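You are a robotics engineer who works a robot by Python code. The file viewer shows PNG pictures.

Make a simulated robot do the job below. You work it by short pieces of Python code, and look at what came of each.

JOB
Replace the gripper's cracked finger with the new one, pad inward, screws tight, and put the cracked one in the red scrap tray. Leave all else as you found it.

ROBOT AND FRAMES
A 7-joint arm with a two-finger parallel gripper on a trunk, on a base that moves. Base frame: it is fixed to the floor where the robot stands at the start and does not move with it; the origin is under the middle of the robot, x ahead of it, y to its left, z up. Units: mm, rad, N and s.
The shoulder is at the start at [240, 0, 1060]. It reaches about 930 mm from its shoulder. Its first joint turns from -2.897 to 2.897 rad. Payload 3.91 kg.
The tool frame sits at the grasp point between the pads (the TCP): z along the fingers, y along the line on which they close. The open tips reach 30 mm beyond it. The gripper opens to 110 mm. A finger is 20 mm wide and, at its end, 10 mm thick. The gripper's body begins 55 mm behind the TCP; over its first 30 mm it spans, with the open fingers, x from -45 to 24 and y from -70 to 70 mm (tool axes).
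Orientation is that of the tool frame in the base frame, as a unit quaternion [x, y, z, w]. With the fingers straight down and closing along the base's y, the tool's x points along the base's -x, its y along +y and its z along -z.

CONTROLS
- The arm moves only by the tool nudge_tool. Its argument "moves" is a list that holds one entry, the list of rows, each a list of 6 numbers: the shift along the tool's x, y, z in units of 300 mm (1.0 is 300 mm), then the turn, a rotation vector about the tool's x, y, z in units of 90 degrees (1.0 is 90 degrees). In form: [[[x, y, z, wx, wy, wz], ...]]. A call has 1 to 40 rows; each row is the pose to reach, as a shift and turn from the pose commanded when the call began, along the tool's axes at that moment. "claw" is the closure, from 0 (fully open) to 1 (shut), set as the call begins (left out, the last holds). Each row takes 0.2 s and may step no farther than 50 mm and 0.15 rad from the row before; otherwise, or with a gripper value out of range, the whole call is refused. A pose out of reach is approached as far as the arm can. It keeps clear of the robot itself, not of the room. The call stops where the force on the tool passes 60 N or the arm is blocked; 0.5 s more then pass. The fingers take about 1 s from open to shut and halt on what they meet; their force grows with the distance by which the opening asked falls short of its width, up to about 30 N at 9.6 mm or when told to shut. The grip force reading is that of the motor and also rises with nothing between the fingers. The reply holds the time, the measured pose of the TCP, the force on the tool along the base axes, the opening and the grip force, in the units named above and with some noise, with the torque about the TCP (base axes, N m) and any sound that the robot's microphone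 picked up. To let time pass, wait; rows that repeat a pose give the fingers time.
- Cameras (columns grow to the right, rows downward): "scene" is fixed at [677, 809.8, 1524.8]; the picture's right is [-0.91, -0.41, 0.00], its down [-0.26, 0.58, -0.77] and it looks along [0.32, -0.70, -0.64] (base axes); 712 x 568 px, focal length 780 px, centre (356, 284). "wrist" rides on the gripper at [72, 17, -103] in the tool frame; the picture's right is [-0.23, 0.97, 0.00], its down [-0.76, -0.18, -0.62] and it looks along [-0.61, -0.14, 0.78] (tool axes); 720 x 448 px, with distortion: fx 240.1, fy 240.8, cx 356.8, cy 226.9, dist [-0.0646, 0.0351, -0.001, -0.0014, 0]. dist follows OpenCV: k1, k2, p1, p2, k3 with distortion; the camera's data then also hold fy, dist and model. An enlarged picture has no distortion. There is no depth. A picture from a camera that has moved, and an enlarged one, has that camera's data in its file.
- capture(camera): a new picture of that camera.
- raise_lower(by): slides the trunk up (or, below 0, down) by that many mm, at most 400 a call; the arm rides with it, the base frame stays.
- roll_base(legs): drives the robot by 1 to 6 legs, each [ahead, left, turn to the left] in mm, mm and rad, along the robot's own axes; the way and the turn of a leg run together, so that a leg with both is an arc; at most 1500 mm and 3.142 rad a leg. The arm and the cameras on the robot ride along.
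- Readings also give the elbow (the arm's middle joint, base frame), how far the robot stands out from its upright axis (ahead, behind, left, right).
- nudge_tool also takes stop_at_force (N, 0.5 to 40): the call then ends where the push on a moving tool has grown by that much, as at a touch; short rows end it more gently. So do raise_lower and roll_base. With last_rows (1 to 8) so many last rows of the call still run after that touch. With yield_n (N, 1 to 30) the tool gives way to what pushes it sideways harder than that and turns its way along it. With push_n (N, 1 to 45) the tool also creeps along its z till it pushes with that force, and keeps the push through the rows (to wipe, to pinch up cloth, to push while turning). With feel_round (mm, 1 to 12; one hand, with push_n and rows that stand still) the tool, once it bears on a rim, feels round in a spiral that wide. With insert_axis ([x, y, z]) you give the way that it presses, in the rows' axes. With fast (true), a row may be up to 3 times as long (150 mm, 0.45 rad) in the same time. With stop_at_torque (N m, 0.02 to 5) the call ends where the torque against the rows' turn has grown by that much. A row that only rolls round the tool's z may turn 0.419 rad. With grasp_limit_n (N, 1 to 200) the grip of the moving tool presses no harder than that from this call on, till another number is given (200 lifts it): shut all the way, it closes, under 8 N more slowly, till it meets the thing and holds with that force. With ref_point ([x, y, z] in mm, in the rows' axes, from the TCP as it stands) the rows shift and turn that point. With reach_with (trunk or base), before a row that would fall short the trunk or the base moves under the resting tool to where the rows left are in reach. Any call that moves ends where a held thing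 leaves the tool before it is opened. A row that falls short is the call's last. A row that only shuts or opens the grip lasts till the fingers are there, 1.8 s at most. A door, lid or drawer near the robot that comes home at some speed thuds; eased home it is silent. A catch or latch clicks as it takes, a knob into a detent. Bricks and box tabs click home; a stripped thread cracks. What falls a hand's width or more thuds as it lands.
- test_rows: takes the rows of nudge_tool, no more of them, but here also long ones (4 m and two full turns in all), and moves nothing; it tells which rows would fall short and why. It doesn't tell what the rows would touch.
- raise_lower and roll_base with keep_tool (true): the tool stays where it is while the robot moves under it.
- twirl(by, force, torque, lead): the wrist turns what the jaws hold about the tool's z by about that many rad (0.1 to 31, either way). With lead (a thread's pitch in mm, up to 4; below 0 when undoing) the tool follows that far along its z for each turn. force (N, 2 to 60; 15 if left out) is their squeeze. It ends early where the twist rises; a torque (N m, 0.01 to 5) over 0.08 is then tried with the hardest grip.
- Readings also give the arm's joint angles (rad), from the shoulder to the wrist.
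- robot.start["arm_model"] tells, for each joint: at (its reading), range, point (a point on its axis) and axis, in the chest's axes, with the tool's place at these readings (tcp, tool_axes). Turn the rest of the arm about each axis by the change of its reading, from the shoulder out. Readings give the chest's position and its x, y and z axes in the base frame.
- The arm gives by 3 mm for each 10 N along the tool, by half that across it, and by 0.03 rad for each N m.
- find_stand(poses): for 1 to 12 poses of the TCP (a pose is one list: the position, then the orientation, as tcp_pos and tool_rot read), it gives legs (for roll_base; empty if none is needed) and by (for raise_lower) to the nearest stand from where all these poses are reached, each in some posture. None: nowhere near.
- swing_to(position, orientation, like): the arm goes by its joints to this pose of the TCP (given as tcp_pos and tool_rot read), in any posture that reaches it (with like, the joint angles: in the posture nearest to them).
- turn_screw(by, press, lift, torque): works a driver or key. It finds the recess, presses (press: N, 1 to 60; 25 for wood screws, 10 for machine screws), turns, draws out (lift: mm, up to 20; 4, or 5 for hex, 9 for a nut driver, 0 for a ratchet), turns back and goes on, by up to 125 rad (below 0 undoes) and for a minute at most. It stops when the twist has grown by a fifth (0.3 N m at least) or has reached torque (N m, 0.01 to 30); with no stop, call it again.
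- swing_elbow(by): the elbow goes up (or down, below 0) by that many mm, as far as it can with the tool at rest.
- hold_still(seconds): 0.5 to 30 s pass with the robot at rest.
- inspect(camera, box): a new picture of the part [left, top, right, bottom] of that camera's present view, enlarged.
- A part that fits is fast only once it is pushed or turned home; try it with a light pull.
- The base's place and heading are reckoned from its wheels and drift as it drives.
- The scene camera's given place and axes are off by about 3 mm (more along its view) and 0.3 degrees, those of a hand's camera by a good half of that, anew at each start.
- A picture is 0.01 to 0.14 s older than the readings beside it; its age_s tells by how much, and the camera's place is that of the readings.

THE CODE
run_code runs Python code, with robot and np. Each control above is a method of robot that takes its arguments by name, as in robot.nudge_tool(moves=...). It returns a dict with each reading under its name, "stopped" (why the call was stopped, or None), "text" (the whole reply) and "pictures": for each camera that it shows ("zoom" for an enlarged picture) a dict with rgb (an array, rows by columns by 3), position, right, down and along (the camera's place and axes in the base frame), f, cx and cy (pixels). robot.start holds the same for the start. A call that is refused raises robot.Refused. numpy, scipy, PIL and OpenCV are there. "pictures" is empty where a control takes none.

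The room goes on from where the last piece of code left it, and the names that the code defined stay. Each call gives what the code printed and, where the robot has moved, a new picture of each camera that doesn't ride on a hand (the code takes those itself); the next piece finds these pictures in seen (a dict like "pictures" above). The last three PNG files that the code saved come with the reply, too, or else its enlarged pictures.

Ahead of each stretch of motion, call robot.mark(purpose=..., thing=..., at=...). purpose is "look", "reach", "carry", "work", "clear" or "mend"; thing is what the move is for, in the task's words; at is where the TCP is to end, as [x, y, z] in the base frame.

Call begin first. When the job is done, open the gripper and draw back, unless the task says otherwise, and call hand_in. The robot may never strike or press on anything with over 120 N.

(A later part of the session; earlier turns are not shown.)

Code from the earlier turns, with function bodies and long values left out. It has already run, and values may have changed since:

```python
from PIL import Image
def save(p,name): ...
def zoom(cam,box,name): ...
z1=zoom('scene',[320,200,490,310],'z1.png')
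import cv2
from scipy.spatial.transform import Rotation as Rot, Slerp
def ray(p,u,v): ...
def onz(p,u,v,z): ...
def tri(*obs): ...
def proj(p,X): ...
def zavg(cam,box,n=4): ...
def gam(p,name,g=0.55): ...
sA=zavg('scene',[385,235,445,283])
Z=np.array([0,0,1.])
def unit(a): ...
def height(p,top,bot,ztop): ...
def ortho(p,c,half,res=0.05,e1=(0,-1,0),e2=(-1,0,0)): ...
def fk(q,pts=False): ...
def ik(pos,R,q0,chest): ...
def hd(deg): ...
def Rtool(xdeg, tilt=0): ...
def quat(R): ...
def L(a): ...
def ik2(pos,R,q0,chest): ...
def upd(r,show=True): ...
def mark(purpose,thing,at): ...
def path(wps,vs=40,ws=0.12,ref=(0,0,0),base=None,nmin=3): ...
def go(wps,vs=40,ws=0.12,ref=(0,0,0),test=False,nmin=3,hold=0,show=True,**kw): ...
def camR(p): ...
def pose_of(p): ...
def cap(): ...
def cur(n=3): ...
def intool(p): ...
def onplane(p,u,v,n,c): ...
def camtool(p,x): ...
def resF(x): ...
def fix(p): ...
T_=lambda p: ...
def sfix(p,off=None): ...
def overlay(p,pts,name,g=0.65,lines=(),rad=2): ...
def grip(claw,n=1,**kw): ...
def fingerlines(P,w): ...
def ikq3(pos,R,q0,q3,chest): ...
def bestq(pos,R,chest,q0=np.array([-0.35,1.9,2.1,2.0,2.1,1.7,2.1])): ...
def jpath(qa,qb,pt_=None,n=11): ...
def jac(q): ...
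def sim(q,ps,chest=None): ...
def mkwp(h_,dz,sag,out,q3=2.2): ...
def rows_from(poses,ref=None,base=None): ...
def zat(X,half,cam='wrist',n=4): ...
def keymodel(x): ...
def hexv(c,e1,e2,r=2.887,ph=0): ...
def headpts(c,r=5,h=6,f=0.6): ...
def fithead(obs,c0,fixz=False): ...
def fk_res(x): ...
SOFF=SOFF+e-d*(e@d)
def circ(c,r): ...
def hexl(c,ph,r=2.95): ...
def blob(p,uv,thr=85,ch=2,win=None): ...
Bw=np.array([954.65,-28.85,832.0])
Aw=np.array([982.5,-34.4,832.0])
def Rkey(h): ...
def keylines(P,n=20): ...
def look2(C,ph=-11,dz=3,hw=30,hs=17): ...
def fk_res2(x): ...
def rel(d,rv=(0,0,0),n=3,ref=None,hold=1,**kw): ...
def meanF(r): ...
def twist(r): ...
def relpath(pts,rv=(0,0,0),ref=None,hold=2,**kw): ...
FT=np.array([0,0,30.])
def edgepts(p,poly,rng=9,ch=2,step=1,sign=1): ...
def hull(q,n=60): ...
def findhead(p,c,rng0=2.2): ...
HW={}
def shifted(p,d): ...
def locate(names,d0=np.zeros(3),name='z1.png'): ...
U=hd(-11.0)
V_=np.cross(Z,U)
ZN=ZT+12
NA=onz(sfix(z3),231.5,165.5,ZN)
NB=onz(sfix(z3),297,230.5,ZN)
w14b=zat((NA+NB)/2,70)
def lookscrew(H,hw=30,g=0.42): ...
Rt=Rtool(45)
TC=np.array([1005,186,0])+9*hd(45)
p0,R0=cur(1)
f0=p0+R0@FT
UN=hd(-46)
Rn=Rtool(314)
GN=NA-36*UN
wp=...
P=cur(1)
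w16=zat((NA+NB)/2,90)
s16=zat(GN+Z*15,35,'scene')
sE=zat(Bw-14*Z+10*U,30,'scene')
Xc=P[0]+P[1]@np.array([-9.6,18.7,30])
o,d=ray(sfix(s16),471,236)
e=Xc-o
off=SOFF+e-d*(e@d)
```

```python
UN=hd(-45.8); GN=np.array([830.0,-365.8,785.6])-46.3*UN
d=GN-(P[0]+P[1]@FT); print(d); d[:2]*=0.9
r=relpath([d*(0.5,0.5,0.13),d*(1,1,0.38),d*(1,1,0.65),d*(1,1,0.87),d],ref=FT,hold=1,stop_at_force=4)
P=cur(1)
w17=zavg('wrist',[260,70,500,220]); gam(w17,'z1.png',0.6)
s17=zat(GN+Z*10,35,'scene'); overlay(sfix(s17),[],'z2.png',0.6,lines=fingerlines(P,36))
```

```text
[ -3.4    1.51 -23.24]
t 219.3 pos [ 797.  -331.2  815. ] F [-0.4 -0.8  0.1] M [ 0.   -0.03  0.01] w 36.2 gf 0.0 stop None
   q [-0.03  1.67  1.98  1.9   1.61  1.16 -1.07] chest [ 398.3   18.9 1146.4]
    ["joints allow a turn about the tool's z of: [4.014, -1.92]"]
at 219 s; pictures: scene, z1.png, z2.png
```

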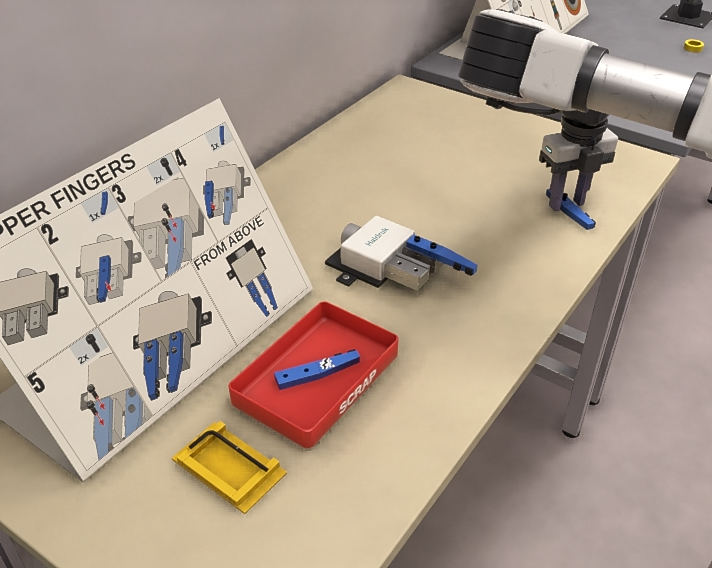

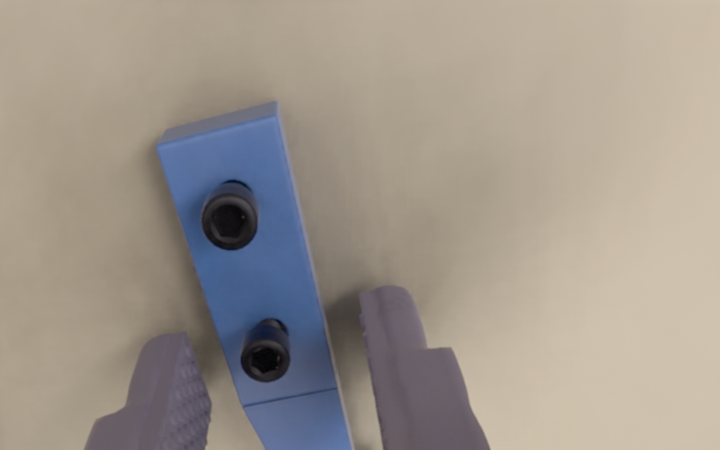

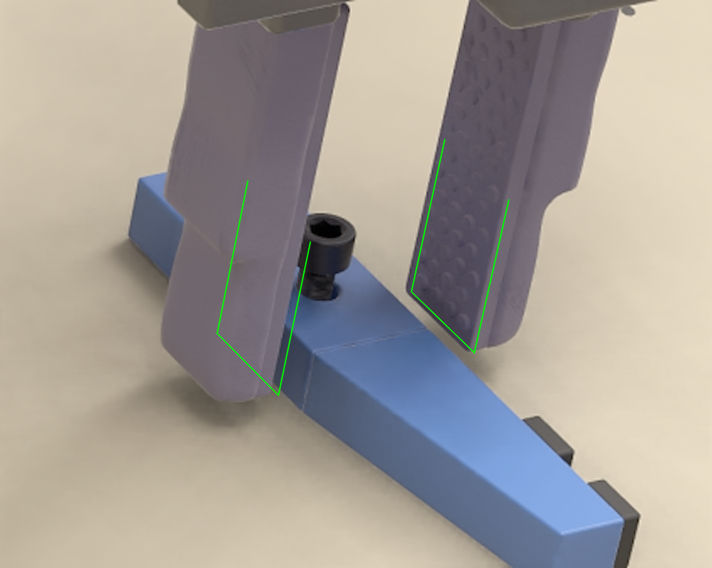

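```python
Xc=P[0]+P[1]@np.array([-9.6,18.7,30]); o,d=ray(sfix(s17),470,350); e=Xc-o; off=SOFF+e-d*(e@d)
Xs=[tri((fix(w17),243,406),(sfix(s17,off),314,353))[0],tri((fix(w17),156,147),(sfix(s17,off),139,179))[0]]
zs=[(P[1].T@(X-P[0]))[2] for X in Xs]; print('top in tool',zs)
for z in (24,25,26):
    c=[onplane(T_(w17),u,v,Z,z) for u,v in ((156,147),(277,116),(243,406),(338,388))]
    a=(c[0]+c[1])/2;b=(c[2]+c[3])/2; print(z,round(np.linalg.norm(a-b),2),round(np.linalg.norm(c[0]-c[1]),2),a,b)
dz=24.9-np.mean(zs); print(dz)
if abs(dz)<0.8:
    grip(1.0,2)
    w18=zavg('wrist',[260,70,440,182]); gam(w18,'z1.png',0.6)
```

```text
top in tool [np.float64(24.745225011013282), np.float64(24.695252894894654)]
24 55.24 21.59 [47.19 -0.17 24.  ] [-8.04 -0.02 24.  ]
25 55.66 21.76 [46.99 -0.31 25.  ] [-8.67 -0.16 25.  ]
26 56.09 21.93 [46.79 -0.45 26.  ] [-9.3 -0.3 26. ]
0.17976104704602847
t 220.2 pos [ 797.  -331.3  814.9] F [-0.5  0.6 -0.5] M [-0.03  0.   -0.02] w 21.3 gf 30.3 stop None
   q [-0.03  1.67  1.98  1.9   1.61  1.16 -1.07] chest [ 398.3   18.9 1146.4]
    ['mean force: [-0.14, 0.28, -0.14]', "joints allow a turn about the tool's z of: [4.014, -1.92]"]
at 220 s; pictures: scene, z1.png
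```

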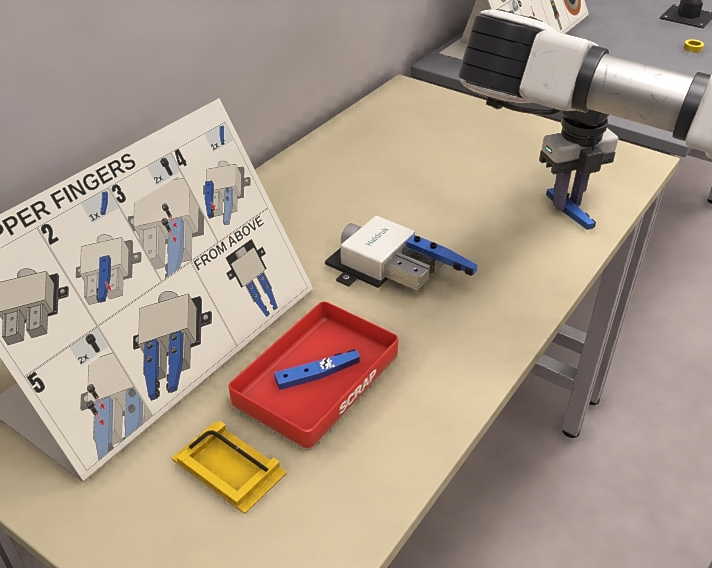

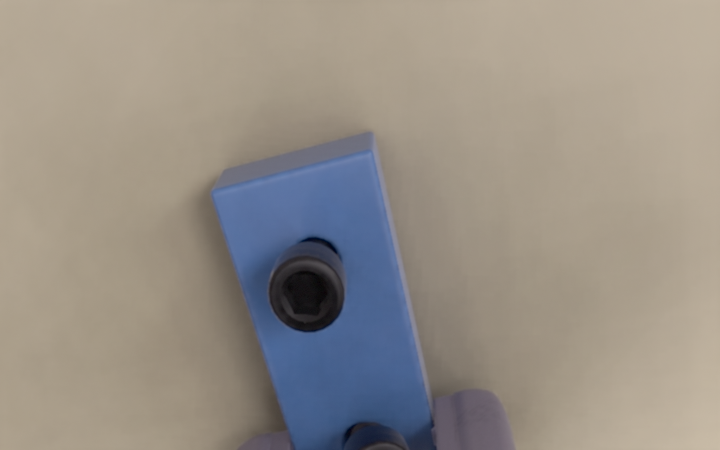

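```python
c=[onz(fix(w14b),u,v,791.1) for u,v in ((396,25),(528,118),(412.5,150))]; EH=np.linalg.norm((c[0]+c[1])/2-c[2]); print(EH,np.linalg.norm(c[0]-c[1]))
c=[onplane(T_(w18),u,v,Z,24.7) for u,v in ((212,191),(372,151))]; print(c)
HAt=(c[0]+c[1])/2-np.array([EH,0,0]); print(HAt)
p0,R0=cur(1); a0=p0+R0@HAt; AT=HW['A']-6*Z; Rv=Rtool(349)
wp=[(a0+Z*18,R0),(a0+np.array([12,30,60]),Rtool(317)),(AT+np.array([-8,-25,42]),Rtool(348)),(AT+Z*26,Rv),(AT+Z*13,Rv)]
mark('carry','new finger to the gripper',AT-Rv@HAt)
go(wp,vs=26,ws=0.12,ref=HAt,hold=1)
P=cur(1); dE=locate('CD',np.array([1,-1,1.])); print('hole - seat',P[0]+dE+P[1]@HAt-AT,np.degrees(Rot.from_matrix(P[1]@Rv.T).as_rotvec()))
s19=zat(Bw+8*U,35,'scene'); gam(s19,'z2.png',0.7)
w19=zavg('wrist',[260,70,440,182]); gam(w19,'z3.png',0.6)
```

```text
11.570929493895836 21.218718502158506
[array([ 47.28, -10.64,  24.7 ]), array([47.11, 10.78, 24.7 ])]
[35.63  0.07 24.7 ]
t 224.1 pos [947.9 -26.4 865.3] F [ 0.6 -0.3 -0.4] M [ 0.   -0.01 -0.01] w 21.3 gf 30.6 stop None
   q [-0.81  1.8   1.94  1.96  1.48  1.14 -0.9 ] chest [ 397.7   18.8 1145.9]
    ["joints allow a turn about the tool's z of: [3.84, -2.269]"]
locate [ 1.49 -1.78  0.  ] [(0.09, np.float64(0.03)), (0.09, np.float64(0.04))]
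hole - seat [ 2.06 -0.03 13.97] [0.01 0.11 0.01]
at 224 s; pictures: scene, z1.png, z2.png, z3.png
```

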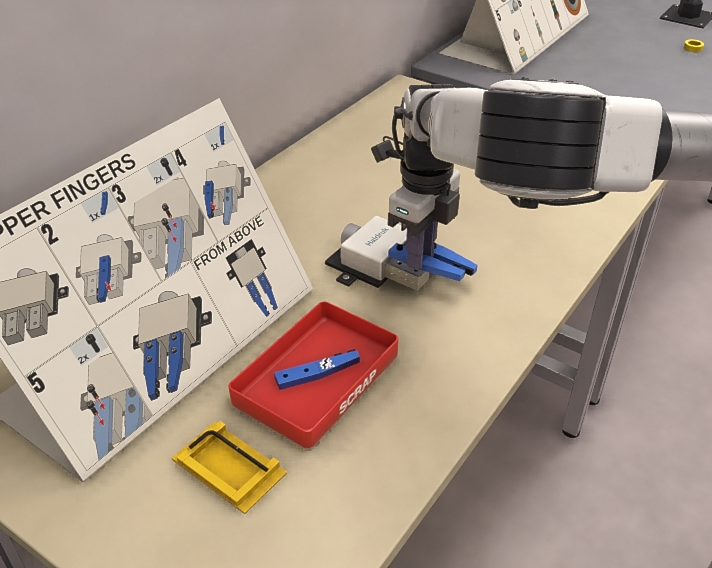

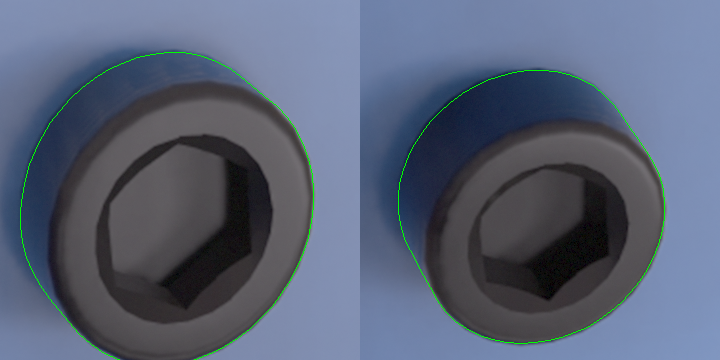

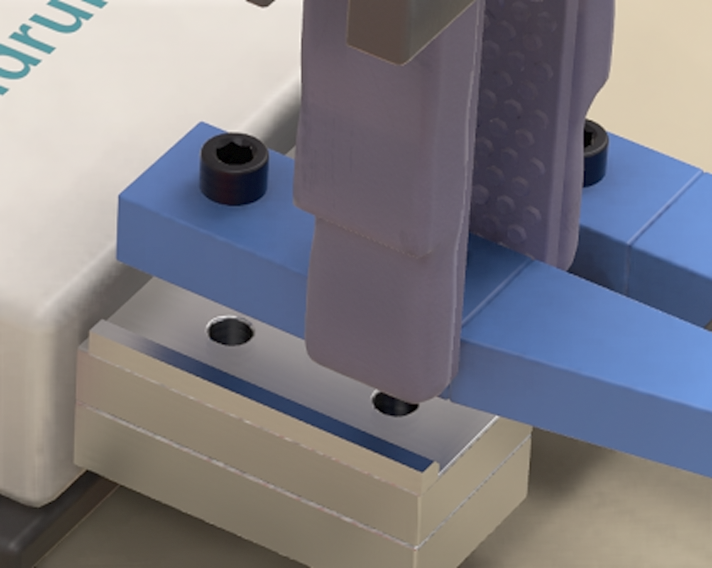

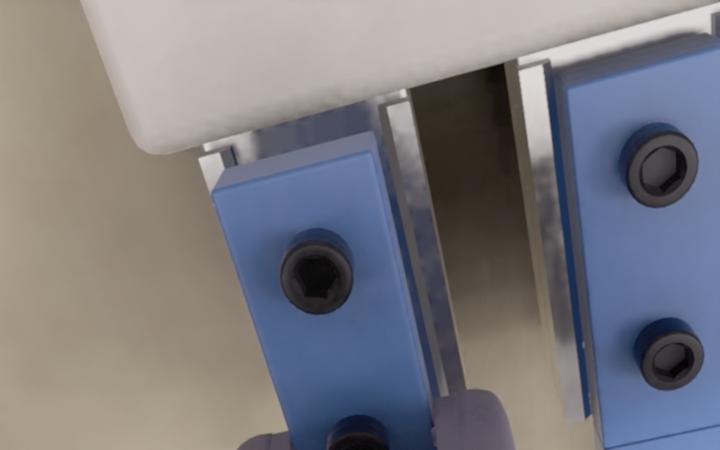

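```python
def fcheck(name='z2.png'):
    global dE,P
    P=cur(1); dE=locate('CD',dE); e=P[0]+dE+P[1]@HAt-AT; print('hole - seat',e,np.degrees(Rot.from_matrix(P[1]@Rv.T).as_rotvec()))
    s_=zat(Aw-4*Z-4*U,22,'scene'); f=lambda x,y,z:P[0]+dE+P[1]@(HAt+(x,y,z))
    overlay(sfix(s_),[],name,0.7,lines=[[f(-44,-11,0),f(12,-11,0),f(12,11,0),f(-44,11,0)],[f(12,-11,0),f(12,-11,12)]]); return e
d=AT+Z*5.8-(P[0]+dE+P[1]@HAt); d[:2]*=0.8
r=relpath([d*(0.6,0.6,0.2),d*(1,1,0.55),d*(1,1,0.85),d],ref=HAt,hold=1,stop_at_force=3)
e=fcheck(); w19=zavg('wrist',[260,70,440,182]); gam(w19,'z3.png',0.6)
```

```text
t 225.5 pos [945.9 -28.3 856.3] F [ 0.2  0.3 -0.9] M [ 0.    0.02 -0.01] w 21.3 gf 30.1 stop None
   q [-0.8   1.79  1.96  1.96  1.5   1.13 -0.92] chest [ 397.6   18.8 1145.9]
    ["joints allow a turn about the tool's z of: [3.84, -2.094]"]
locate [ 1.48 -1.39  0.7 ] [(0.1, np.float64(0.04)), (0.1, np.float64(0.03))]
hole - seat [ 0.37 -1.45  5.83] [0.06 0.   0.06]
at 226 s; pictures: scene, z1.png, z2.png, z3.png
```

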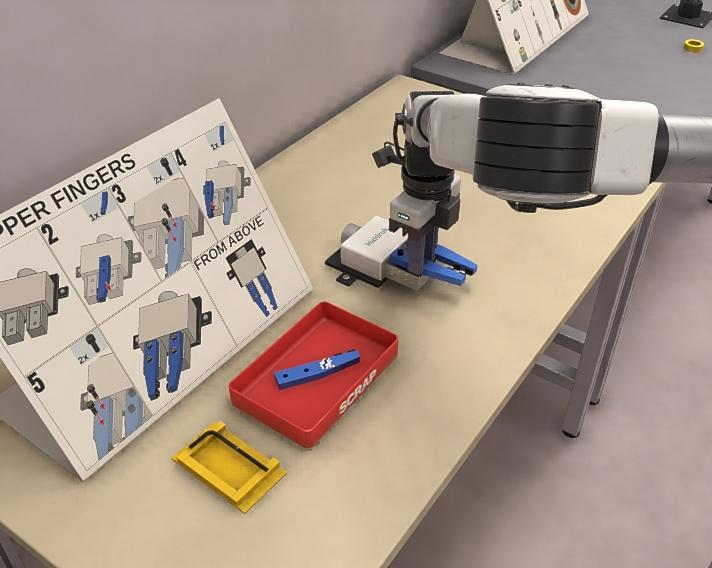

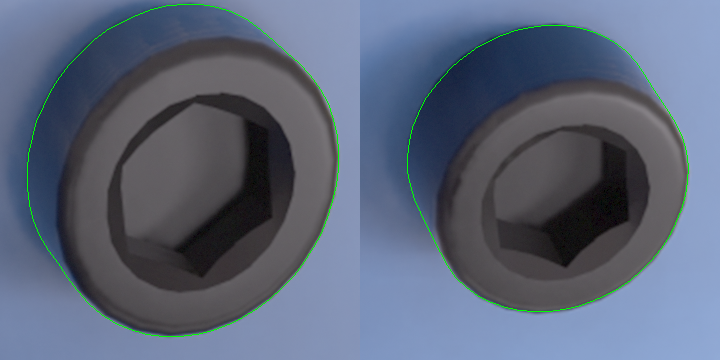

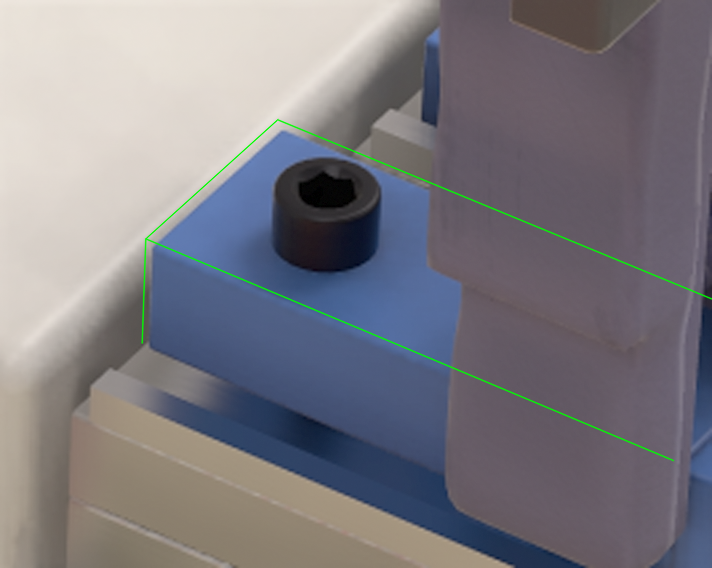

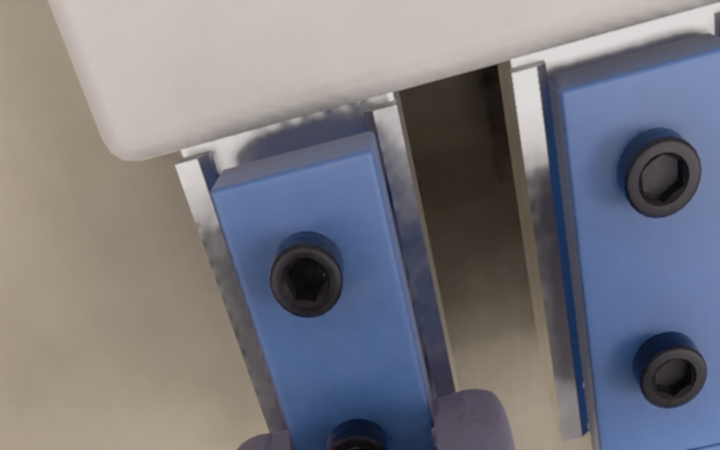

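```python
dx,dy=-0.2,1.05
r=relpath([(dx*.6,dy*.6,-0.2),(dx,dy,-0.7)]+[(dx,dy,-z) for z in (1.5,2.4,3.3,4.1,4.7,5.2,5.6)],ref=HAt,hold=2,stop_at_force=3)
e=fcheck(); w19=zavg('wrist',[260,70,440,182]); gam(w19,'z3.png',0.6)
```

```text
t 226.7 pos [946.3 -27.2 855.8] F [-0.6 -0.3 -1.4] M [ 0.01 -0.02  0.04] w 21.3 gf 29.8 stop stopped in row 3: the force on the tool changed by as much as was asked; the commanded pose now lies on the row's line, as far along as the tool got
   q [-0.81  1.79  1.96  1.96  1.5   1.13 -0.91] chest [ 397.7   18.7 1145.9]
    ["joints allow a turn about the tool's z of: [3.84, -2.269]", "stopped in row 3: the force on the tool changed by as much as was asked; the commanded pose now lies on the row's line, as far along as the tool got"]
locate [ 0.18 -1.06  0.8 ] [(0.07, np.float64(0.03)), (0.07, np.float64(0.02))]
hole - seat [ 0.29 -0.64  5.12] [ 0.08 -0.04 -0.03]
at 227 s; pictures: scene, z1.png, z2.png, z3.png
```

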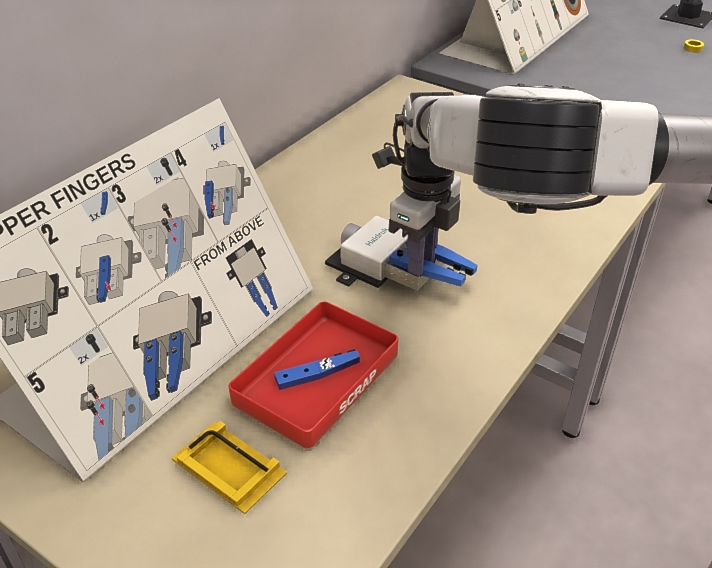

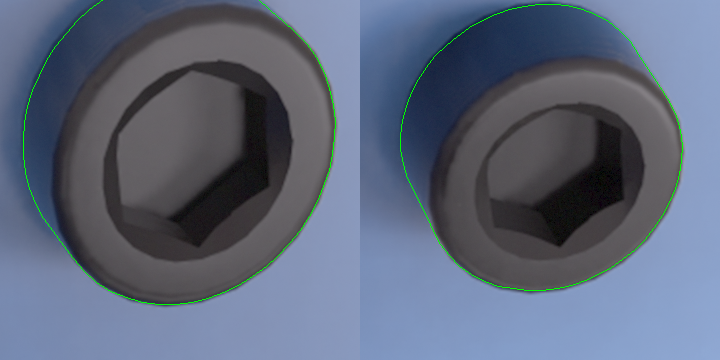

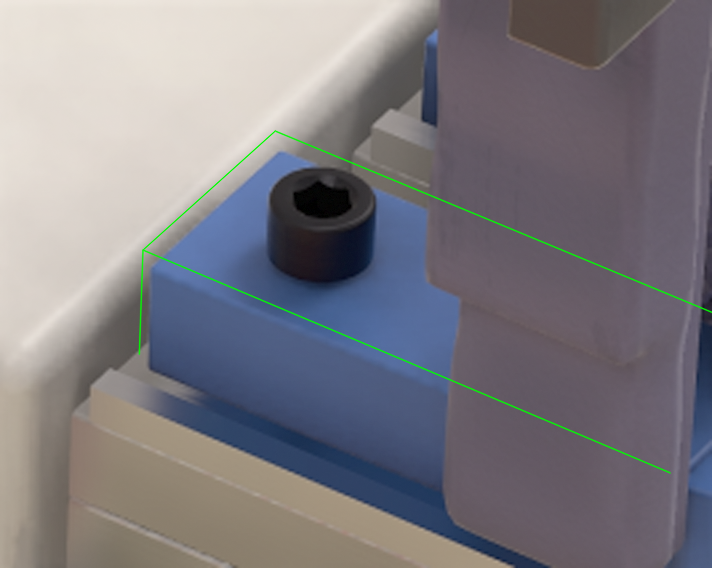

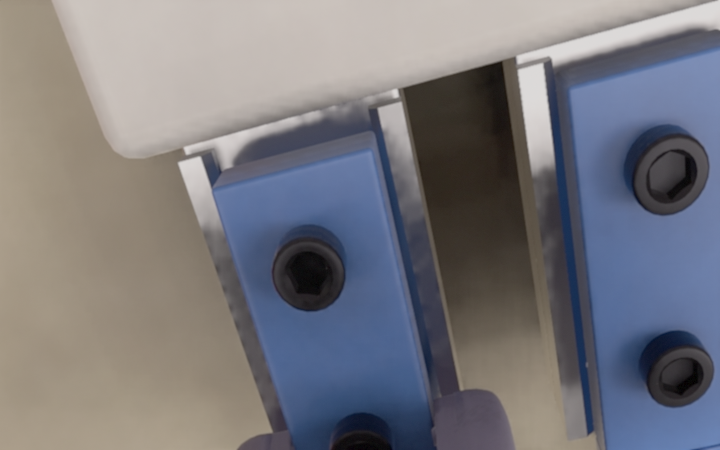

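```python
def screwpos(c,name=None):
    w=shifted(fix(zat(c-dE-Z*3,24,n=3)),dE); s_=sfix(zat(c-3*Z,10,'scene',3))
    u1,p1,e1=findhead(w,c); u2,p2,e2=findhead(s_,c); X,r_=tri((w,*u1),(s_,*u2))
    if name:
        ims=[]
        for q,pl in ((w,p1),(s_,p2)):
            im=(np.clip(q['rgb']/255,0,1)**0.5*255).astype(np.uint8).copy(); cv2.polylines(im,[pl.round().astype(np.int32)],True,(0,255,0),1); h0=im.shape[0]//2; ims.append(im[h0-200:h0+200,156:556])
        Image.fromarray(np.hstack(ims)).save(name)
    return X,r_,round(e1,2),round(e2,2)
X=screwpos(HW['A']+Z*4,'z1.png'); print('screw A',X[0]-HW['A'],X[1:])
sF=sfix(zat(Bw-25*U,55,'scene')); f=lambda x,y,z:P[0]+dE+P[1]@(HAt+(x,y,z))
overlay(sF,[],'z2.png',0.7,lines=[[f(-44,-11,0),f(12,-11,0),f(12,11,0),f(-103,11,0)],[f(12,-11,0),f(12,-11,12),f(-44,-11,12),f(-44,-11,0)]])
wB=shifted(fix(zat(HW['B']+Z*4,40)),dE); overlay(wB,[],'z3.png',0.5,lines=[circ(HW['B']+Z*3.5,4.5)])
```

```text
screw A [0.04 0.16 3.98] ([0.12, 0.12], np.float64(0.03), np.float64(0.08))
at 227 s; pictures: z1.png, z2.png, z3.png
```

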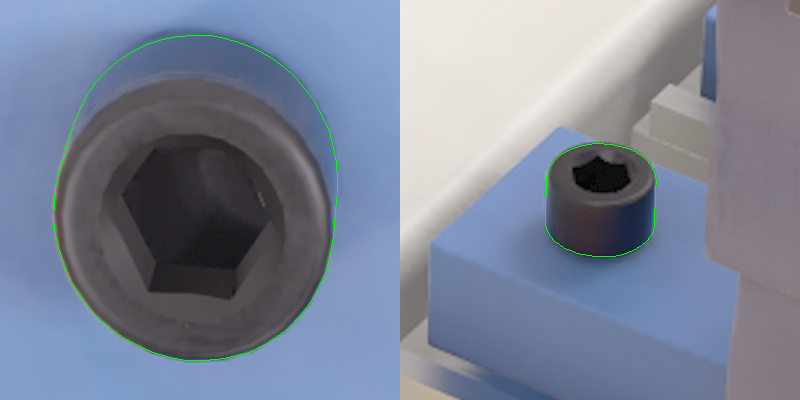

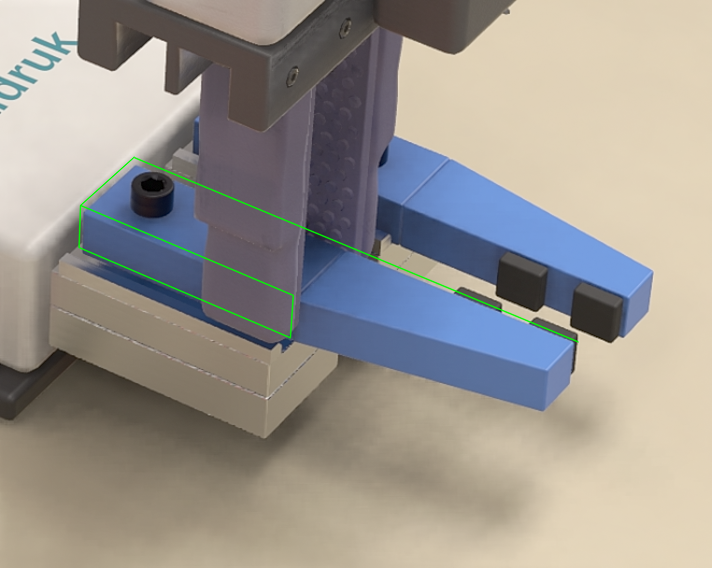

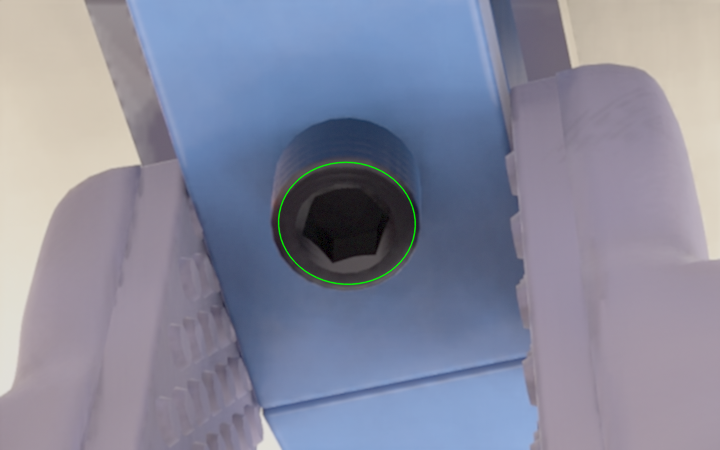

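```python
dx,dy=0.0,0.45
r=relpath([(dx*.6,dy*.6,-0.5)]+[(dx,dy,-z) for z in (1.3,2.1,2.8,3.4,3.9,4.3,4.7)],ref=HAt,hold=2,stop_at_force=5)
e=fcheck(); w19=zavg('wrist',[260,70,440,182]); gam(w19,'z3.png',0.6)
```

```text
t 228.8 pos [945.9 -26.2 852.3] F [-0.3  1.1  3.1] M [-0.03 -0.12  0.01] w 21.3 gf 29.8 stop None
   q [-0.81  1.79  1.97  1.97  1.51  1.12 -0.92] chest [ 397.3   18.8 1146. ]
    ['mean force: [-0.9, 0.5, 2.68]', "joints allow a turn about the tool's z of: [3.84, -2.269]"]
locate [ 1.03 -1.31  0.36] [(0.09, np.float64(0.03)), (0.09, np.float64(0.03))]
hole - seat [-0.31 -0.23  1.69] [-0.   -0.3   0.07]
at 229 s; pictures: scene, z1.png, z2.png, z3.png
```

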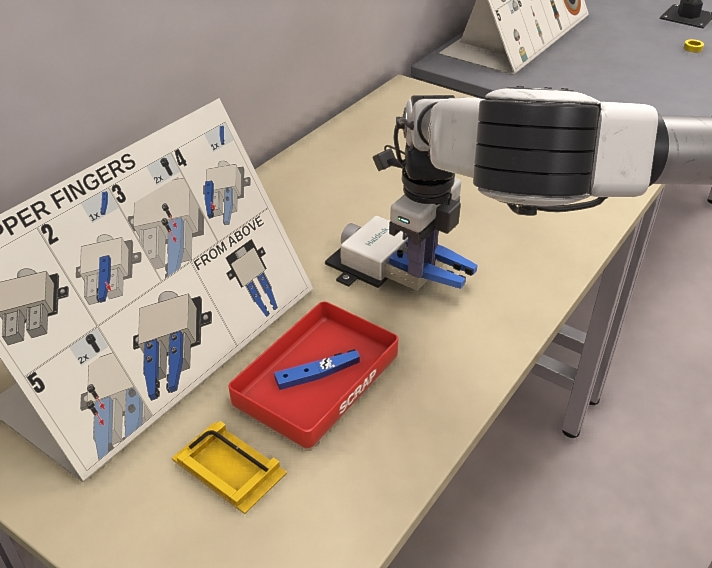

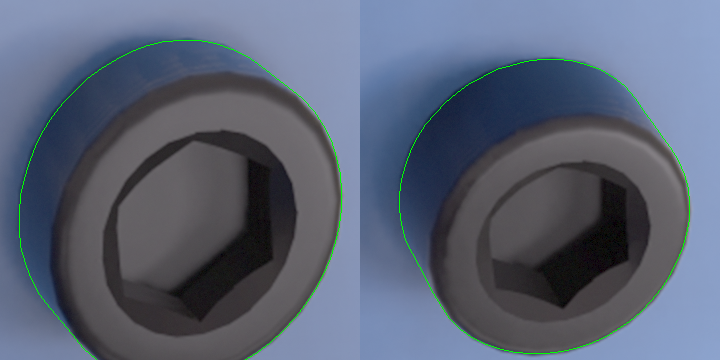

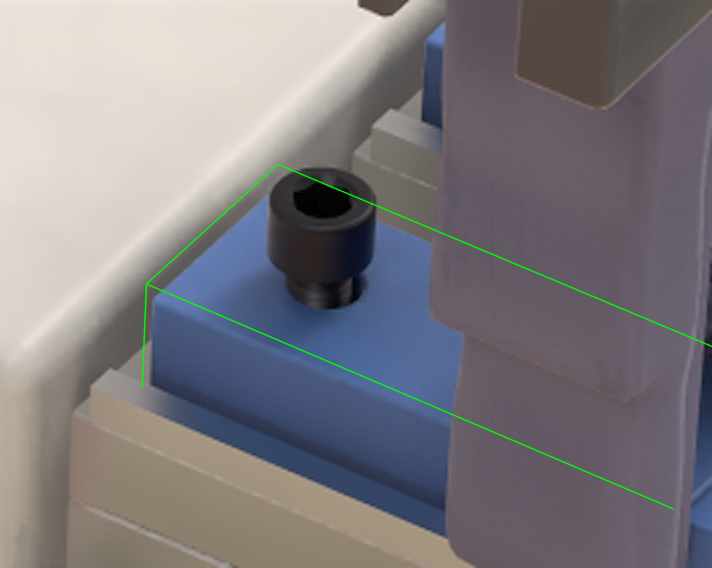

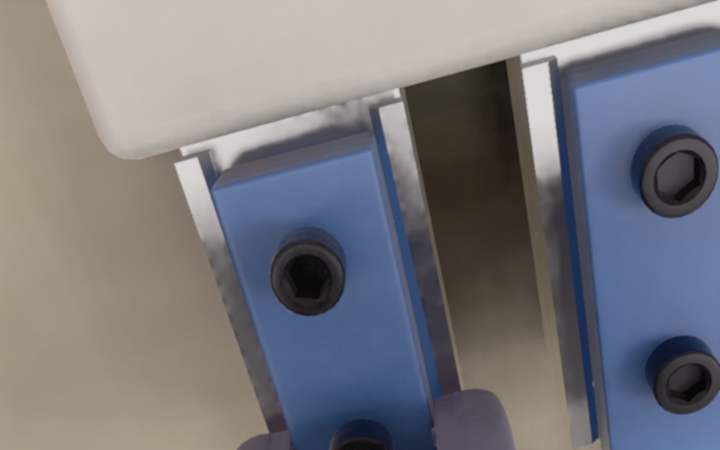

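```python
mark('clear','new finger',HW['B']+Z*30)
grip(1-28/110,1)
mark('reach','outer screw',HW['B']+Z*30)
d=HW['B']+Z*(4-3.9)-(P[0]+dE+P[1]@FT); print(d)
r=relpath([d*(0.05,0.05,0.2),d*(0.3,0.3,0.55),d*(0.7,0.7,0.85),d*(0.93,0.93,0.97),d],ref=FT,hold=1)
P=cur(1); dE=locate('CD',dE); print('fingertip - B',P[0]+dE+P[1]@FT-HW['B'],np.degrees(Rot.from_matrix(P[1]@Rv.T).as_rotvec()))
X=screwpos(HW['A']+Z*4); print('screw A',X[0]-HW['A'],X[1:])
w=shifted(fix(zat(HW['B']+Z-dE,24,n=3)),dE); uv,_,_=findhead(w,HW['B']+4*Z); print('screw B',onz(w,*uv,836)-HW['B'])
zN=zavg('scene',[320,200,490,310]); gam(zN,'z2.png',0.8)
Image.fromarray(np.clip(128+zN['rgb']-np.asarray(z1['rgb'],float),0,255).astype(np.uint8)).save('z3.png')
```

```text
t 229.8 pos [946.2 -27.  849.9] F [ 0.2 -0.4  0.1] M [-0.01  0.   -0.01] w 28.2 gf 0.1 stop None
   q [-0.81  1.78  1.97  1.96  1.51  1.13 -0.91] chest [ 397.6   18.8 1145.9]
    ['mean force: [-0.26, 0.08, 0.74]', "joints allow a turn about the tool's z of: [3.84, -2.269]"]
[ 7.75 -1.21  9.89]
t 231.1 pos [952.8 -29.2 861.8] F [-0.3 -0.4  0. ] M [0.01 0.01 0.01] w 28.2 gf 0.0 stop None
   q [-0.8   1.79  1.95  1.94  1.48  1.14 -0.89] chest [ 397.6   18.7 1145.9]
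    ["joints allow a turn about the tool's z of: [3.84, -2.269]"]
locate [ 0.57 -1.68  0.46] [(0.08, np.float64(0.04)), (0.08, np.float64(0.03))]
fingertip - B [-0.79 -0.62 -0.83] [-0.18  0.18  0.03]
screw A [-0.11  0.13  3.94] ([0.22, 0.22], np.float64(0.05), np.float64(0.03))
screw B [0.05 0.02 4.  ]
at 231 s; pictures: scene, z1.png, z2.png, z3.png
```

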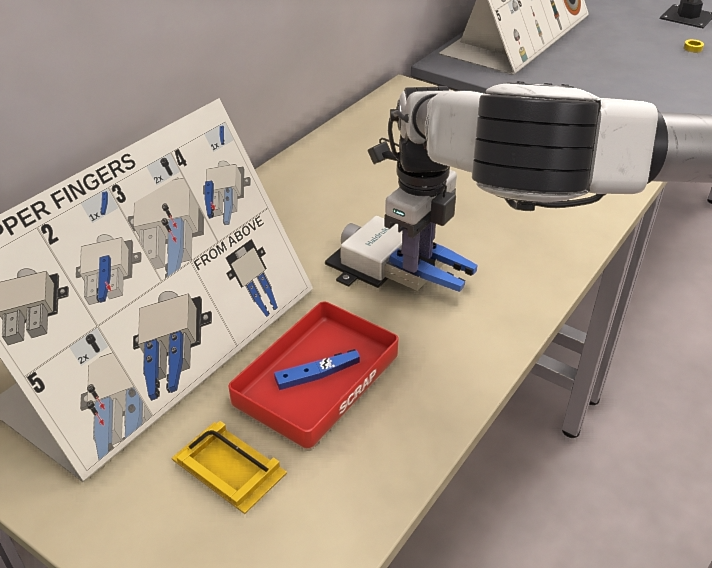

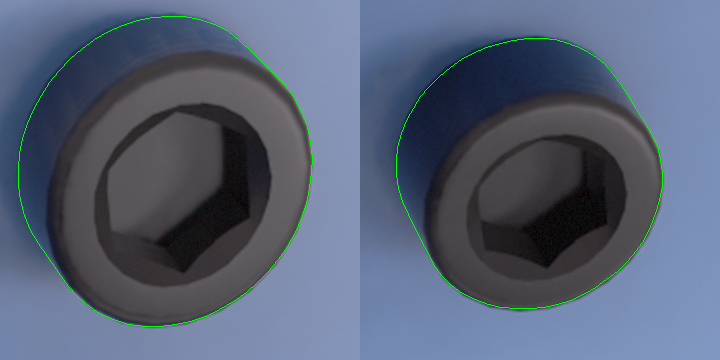

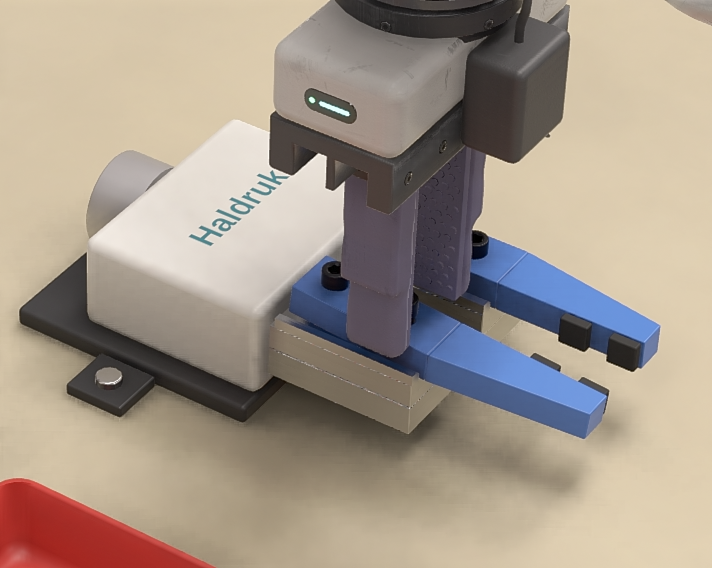

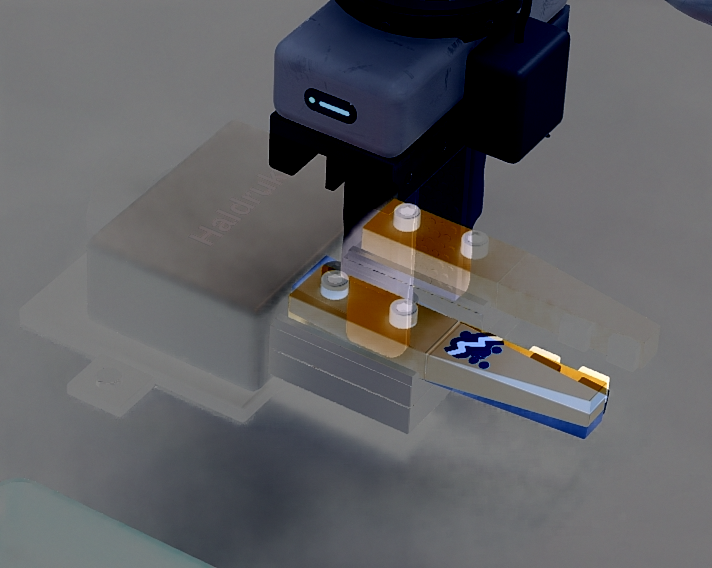

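```python
relpath([(0.3,0.25,0.4),(0.6,0.5,0.8)],ref=FT,hold=1,claw=1-18/110)
P=cur(1); dE=locate('CD',dE); e=P[0]+dE+P[1]@FT-HW['B']; print('fingertip - B',e)
if np.linalg.norm(e[:2])<1.2:
    mark('work','outer screw of the new finger',HW['B']+Z*26)
    r=upd(robot.twirl(by=31,force=15,lead=1.0))
    P=cur(1); print(P[0]+P[1]@FT-HW['B'],np.degrees(np.arctan2(P[1][1,0],P[1][0,0])))
    zN=zavg('scene',[320,200,490,310]); gam(zN,'z1.png',0.8)
    gam(zat(Bw+Z*3,30,'scene'),'z2.png'); gam(zat(P[0]+P[1]@FT,70),'z3.png')
```

```text
t 232.3 pos [954.1 -26.9 862.5] F [ 0.1 -0.1 -0.3] M [0.   0.02 0.01] w 18.1 gf 0.0 stop None
   q [-0.8   1.8   1.95  1.94  1.48  1.14 -0.89] chest [ 397.5   18.8 1145.9]
    ["joints allow a turn about the tool's z of: [3.84, -2.269]"]
locate [ 1.41 -1.13  0.47] [(0.09, np.float64(0.03)), (0.09, np.float64(0.03))]
fingertip - B [0.12 1.04 0.12]
t 299.0 pos [954.9 -27.6 857.5] F [-0.5 -0.6  0.1] M [-0.01 -0.03  0.  ] w 16.7 gf 0.0 stop it turns too hard, or the strokes slip, at about 0.13 N m
   q [-0.78  1.83  1.99  1.93  1.45  1.1  -0.86] chest [ 397.6   18.8 1145.9]
    ['mean force: [-0.08, 0.08, 0.27]', 'fingers rolled: 25.953', 'strokes: 12', 'stopped: it turns too hard, or the strokes slip, at about 0.13 N m']
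[-0.87  0.91 -4.23] -12.360431323109179
at 299 s; pictures: scene, z1.png, z2.png, z3.png
```

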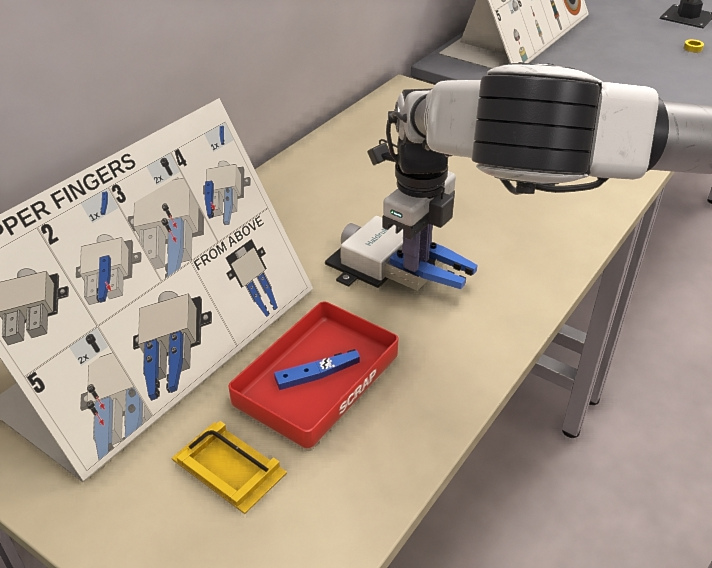

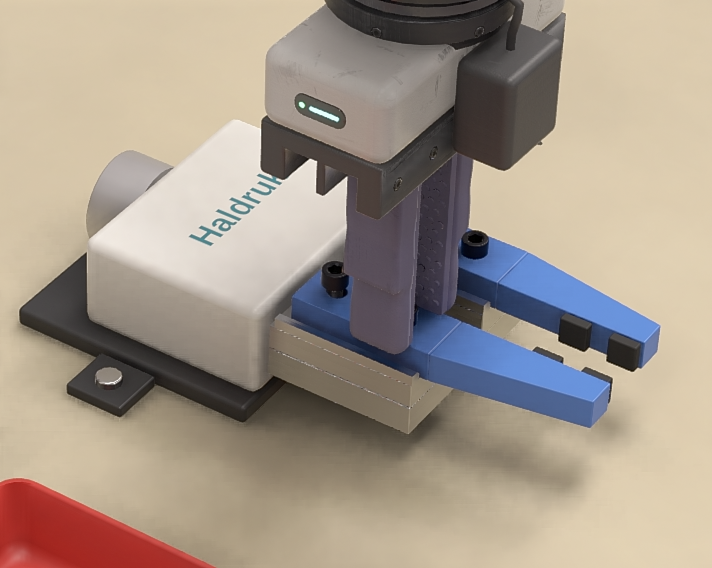

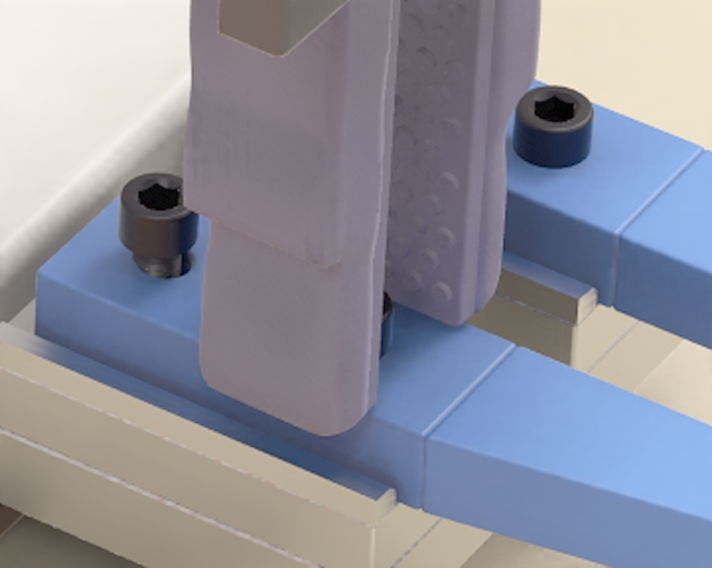

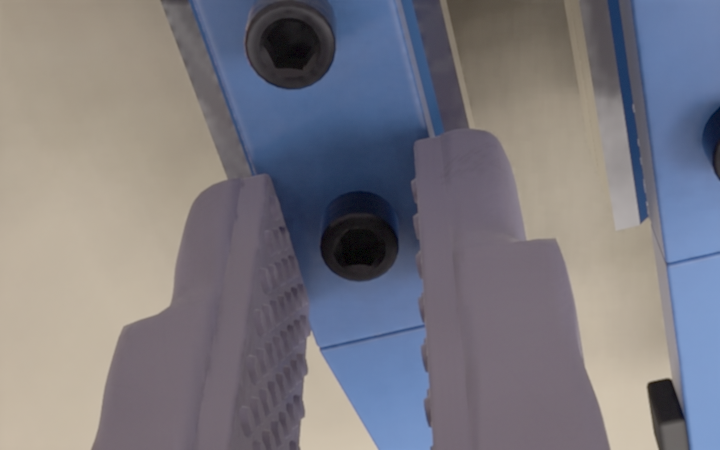

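```python
P=cur(1); dE=locate('CD',dE); print('fingertip - B',P[0]+dE+P[1]@FT-HW['B'])
w=shifted(fix(zat(HW['B']-3*Z-dE,24,n=3)),dE); uv,_,_=findhead(w,HW['B']); print('screw B',onz(w,*uv,832)-HW['B'])
def outline(A,sg):
    f=lambda x,y:A-6*Z+x*U+sg*y*V_
    return [[f(-44,-10.7),f(11.6,-10.7),f(11.6,10.7),f(-44,10.7),f(-44,-10.7)]]
wT=shifted(fix(zavg('wrist',[290,75,510,213])),dE); overlay(wT,[],'z1.png',0.6,lines=outline(HW['A'],1)+outline(HW['C'],1))
sA2=zavg('scene',[385,235,445,283]); overlay(sfix(sA2),[],'z2.png',0.6,lines=outline(HW['A'],1)+outline(HW['C'],1))
overlay(sfix(sA),[],'z3.png',0.6,lines=outline(HW['A'],1)+outline(HW['C'],1))
```

```text
locate [ 1.77 -1.38  0.48] [(0.09, np.float64(0.04)), (0.09, np.float64(0.03))]
fingertip - B [ 0.9  -0.47 -3.74]
screw B [0.06 0.02 0.  ]
at 299 s; pictures: z1.png, z2.png, z3.png
```

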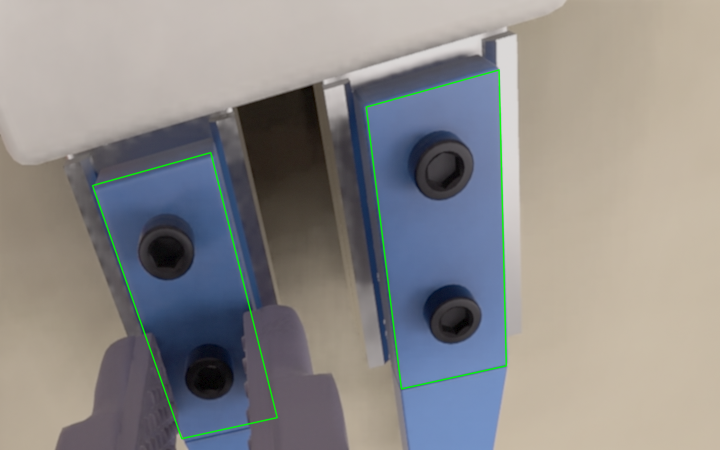

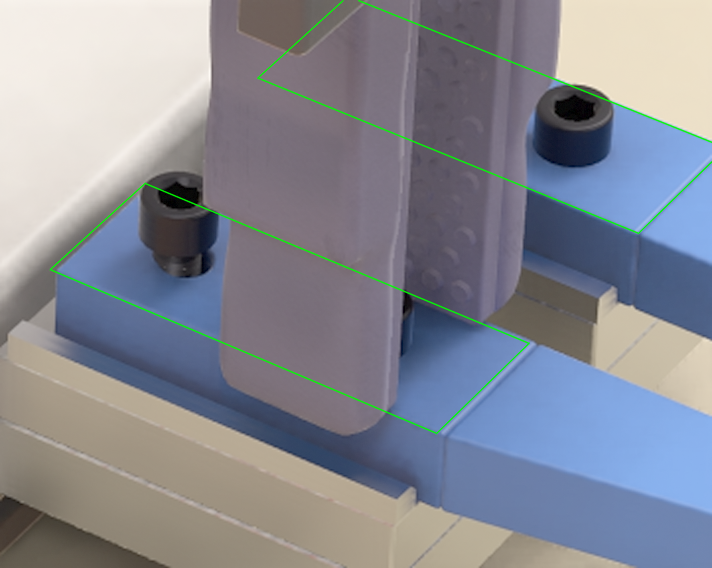

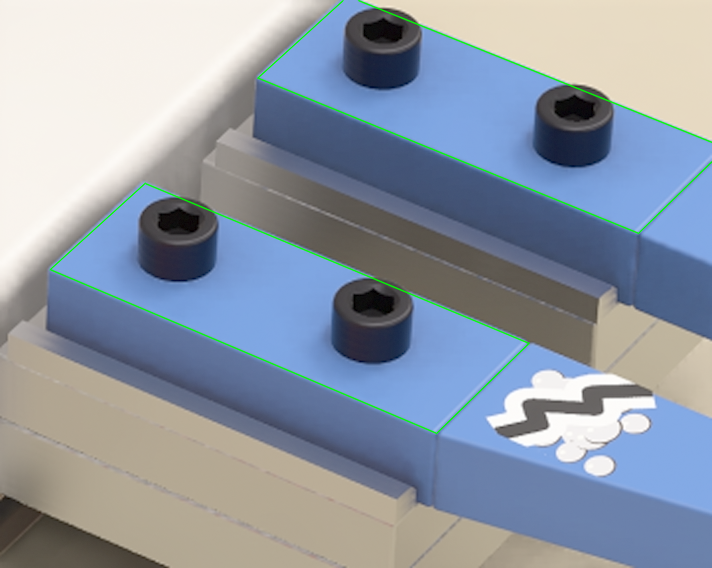

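```python
mark('reach','inner screw',HW['A']+Z*30)
d=HW['A']+Z*0.1-(P[0]+dE+P[1]@FT); print(d)
r=relpath([d*(0.1,0.1,0.4),d*(0.35,0.35,0.8),d*(0.65,0.65,1),d*(0.88,0.88,1),d],ref=FT,hold=1)
P=cur(1); dE=locate('CD',dE); e=P[0]+dE+P[1]@FT-HW['A']; print('fingertip - A',e)
if np.linalg.norm(e[:2])<1.2 and abs(e[2])<0.9:
    mark('work','inner screw of the new finger',HW['A']+Z*26)
    r=upd(robot.twirl(by=31,force=15,lead=1.0))
    P=cur(1); print(P[0]+P[1]@FT-HW['A'],np.degrees(np.arctan2(P[1][1,0],P[1][0,0])))
    zN=zavg('scene',[320,200,490,310]); gam(zN,'z1.png',0.8)
    gam(zat(Aw+Z*3,30,'scene'),'z2.png'); gam(zat(P[0]+P[1]@FT,70),'z3.png')
```

```text
[26.61 -4.91  3.84]
t 300.4 pos [979.9 -32.3 861.8] F [-0.4  0.2  0.9] M [ 0.01 -0.02  0.  ] w 16.7 gf 0.1 stop None
   q [-0.74  1.81  1.98  1.84  1.42  1.12 -0.8 ] chest [ 397.6   18.8 1145.9]
    ["joints allow a turn about the tool's z of: [3.665, -2.269]"]
locate [ 0.08 -0.68  1.63] [(0.11, np.float64(0.03)), (0.11, np.float64(0.04))]
fingertip - A [-0.73  1.37  0.25]
at 300 s; pictures: scene, z1.png
```

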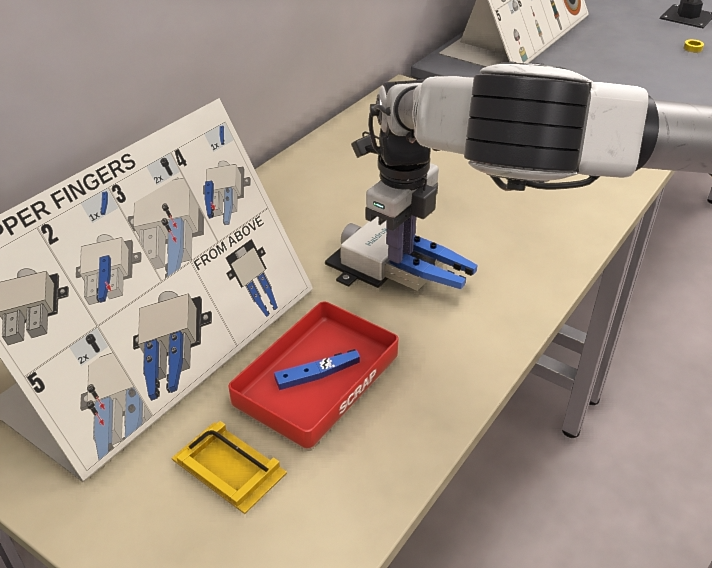

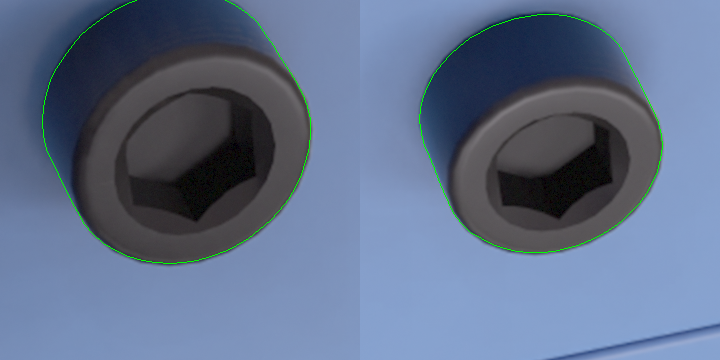

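```python
relpath([(0.55,-0.95,-0.1)],ref=FT,hold=1)
P=cur(1); dE=locate('CD',dE); e=P[0]+dE+P[1]@FT-HW['A']; print('fingertip - A',e)
if np.linalg.norm(e[:2])<1.3 and abs(e[2])<1.0:
    mark('work','inner screw of the new finger',HW['A']+Z*26)
    r=upd(robot.twirl(by=31,force=15,lead=1.0))
    P=cur(1); print(P[0]+P[1]@FT-HW['A'],np.degrees(np.arctan2(P[1][1,0],P[1][0,0])))
    zN=zavg('scene',[320,200,490,310]); gam(zN,'z1.png',0.8)
    gam(zat(Aw+Z*3,30,'scene'),'z2.png'); gam(zat(P[0]+P[1]@FT,70),'z3.png')
```

```text
t 300.9 pos [981.6 -33.  862.1] F [ 0.1 -0.1 -0.1] M [ 0.    0.02 -0.01] w 16.7 gf 0.1 stop None
   q [-0.73  1.81  1.98  1.83  1.42  1.12 -0.81] chest [ 397.6   18.7 1145.9]
    ["joints allow a turn about the tool's z of: [3.665, -2.269]"]
locate [ 1.93 -0.82  0.33] [(0.09, np.float64(0.04)), (0.09, np.float64(0.03))]
fingertip - A [-0.21  0.25  0.23]
t 362.9 pos [981.1 -33.3 857.6] F [-0.2  0.5 -0.3] M [-0.01  0.01  0.02] w 16.7 gf 0.1 stop it turns too hard, or the strokes slip, at about 0.11 N m
   q [-0.74  1.79  1.97  1.82  1.42  1.14 -0.37] chest [ 397.6   18.8 1145.9]
    ['mean force: [0.12, -0.3, 0.06]', 'fingers rolled: 25.307', 'strokes: 11', 'stopped: it turns too hard, or the strokes slip, at about 0.11 N m']
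[-2.63  1.44 -4.06] -36.98095121905129
at 363 s; pictures: scene, z1.png, z2.png, z3.png
```

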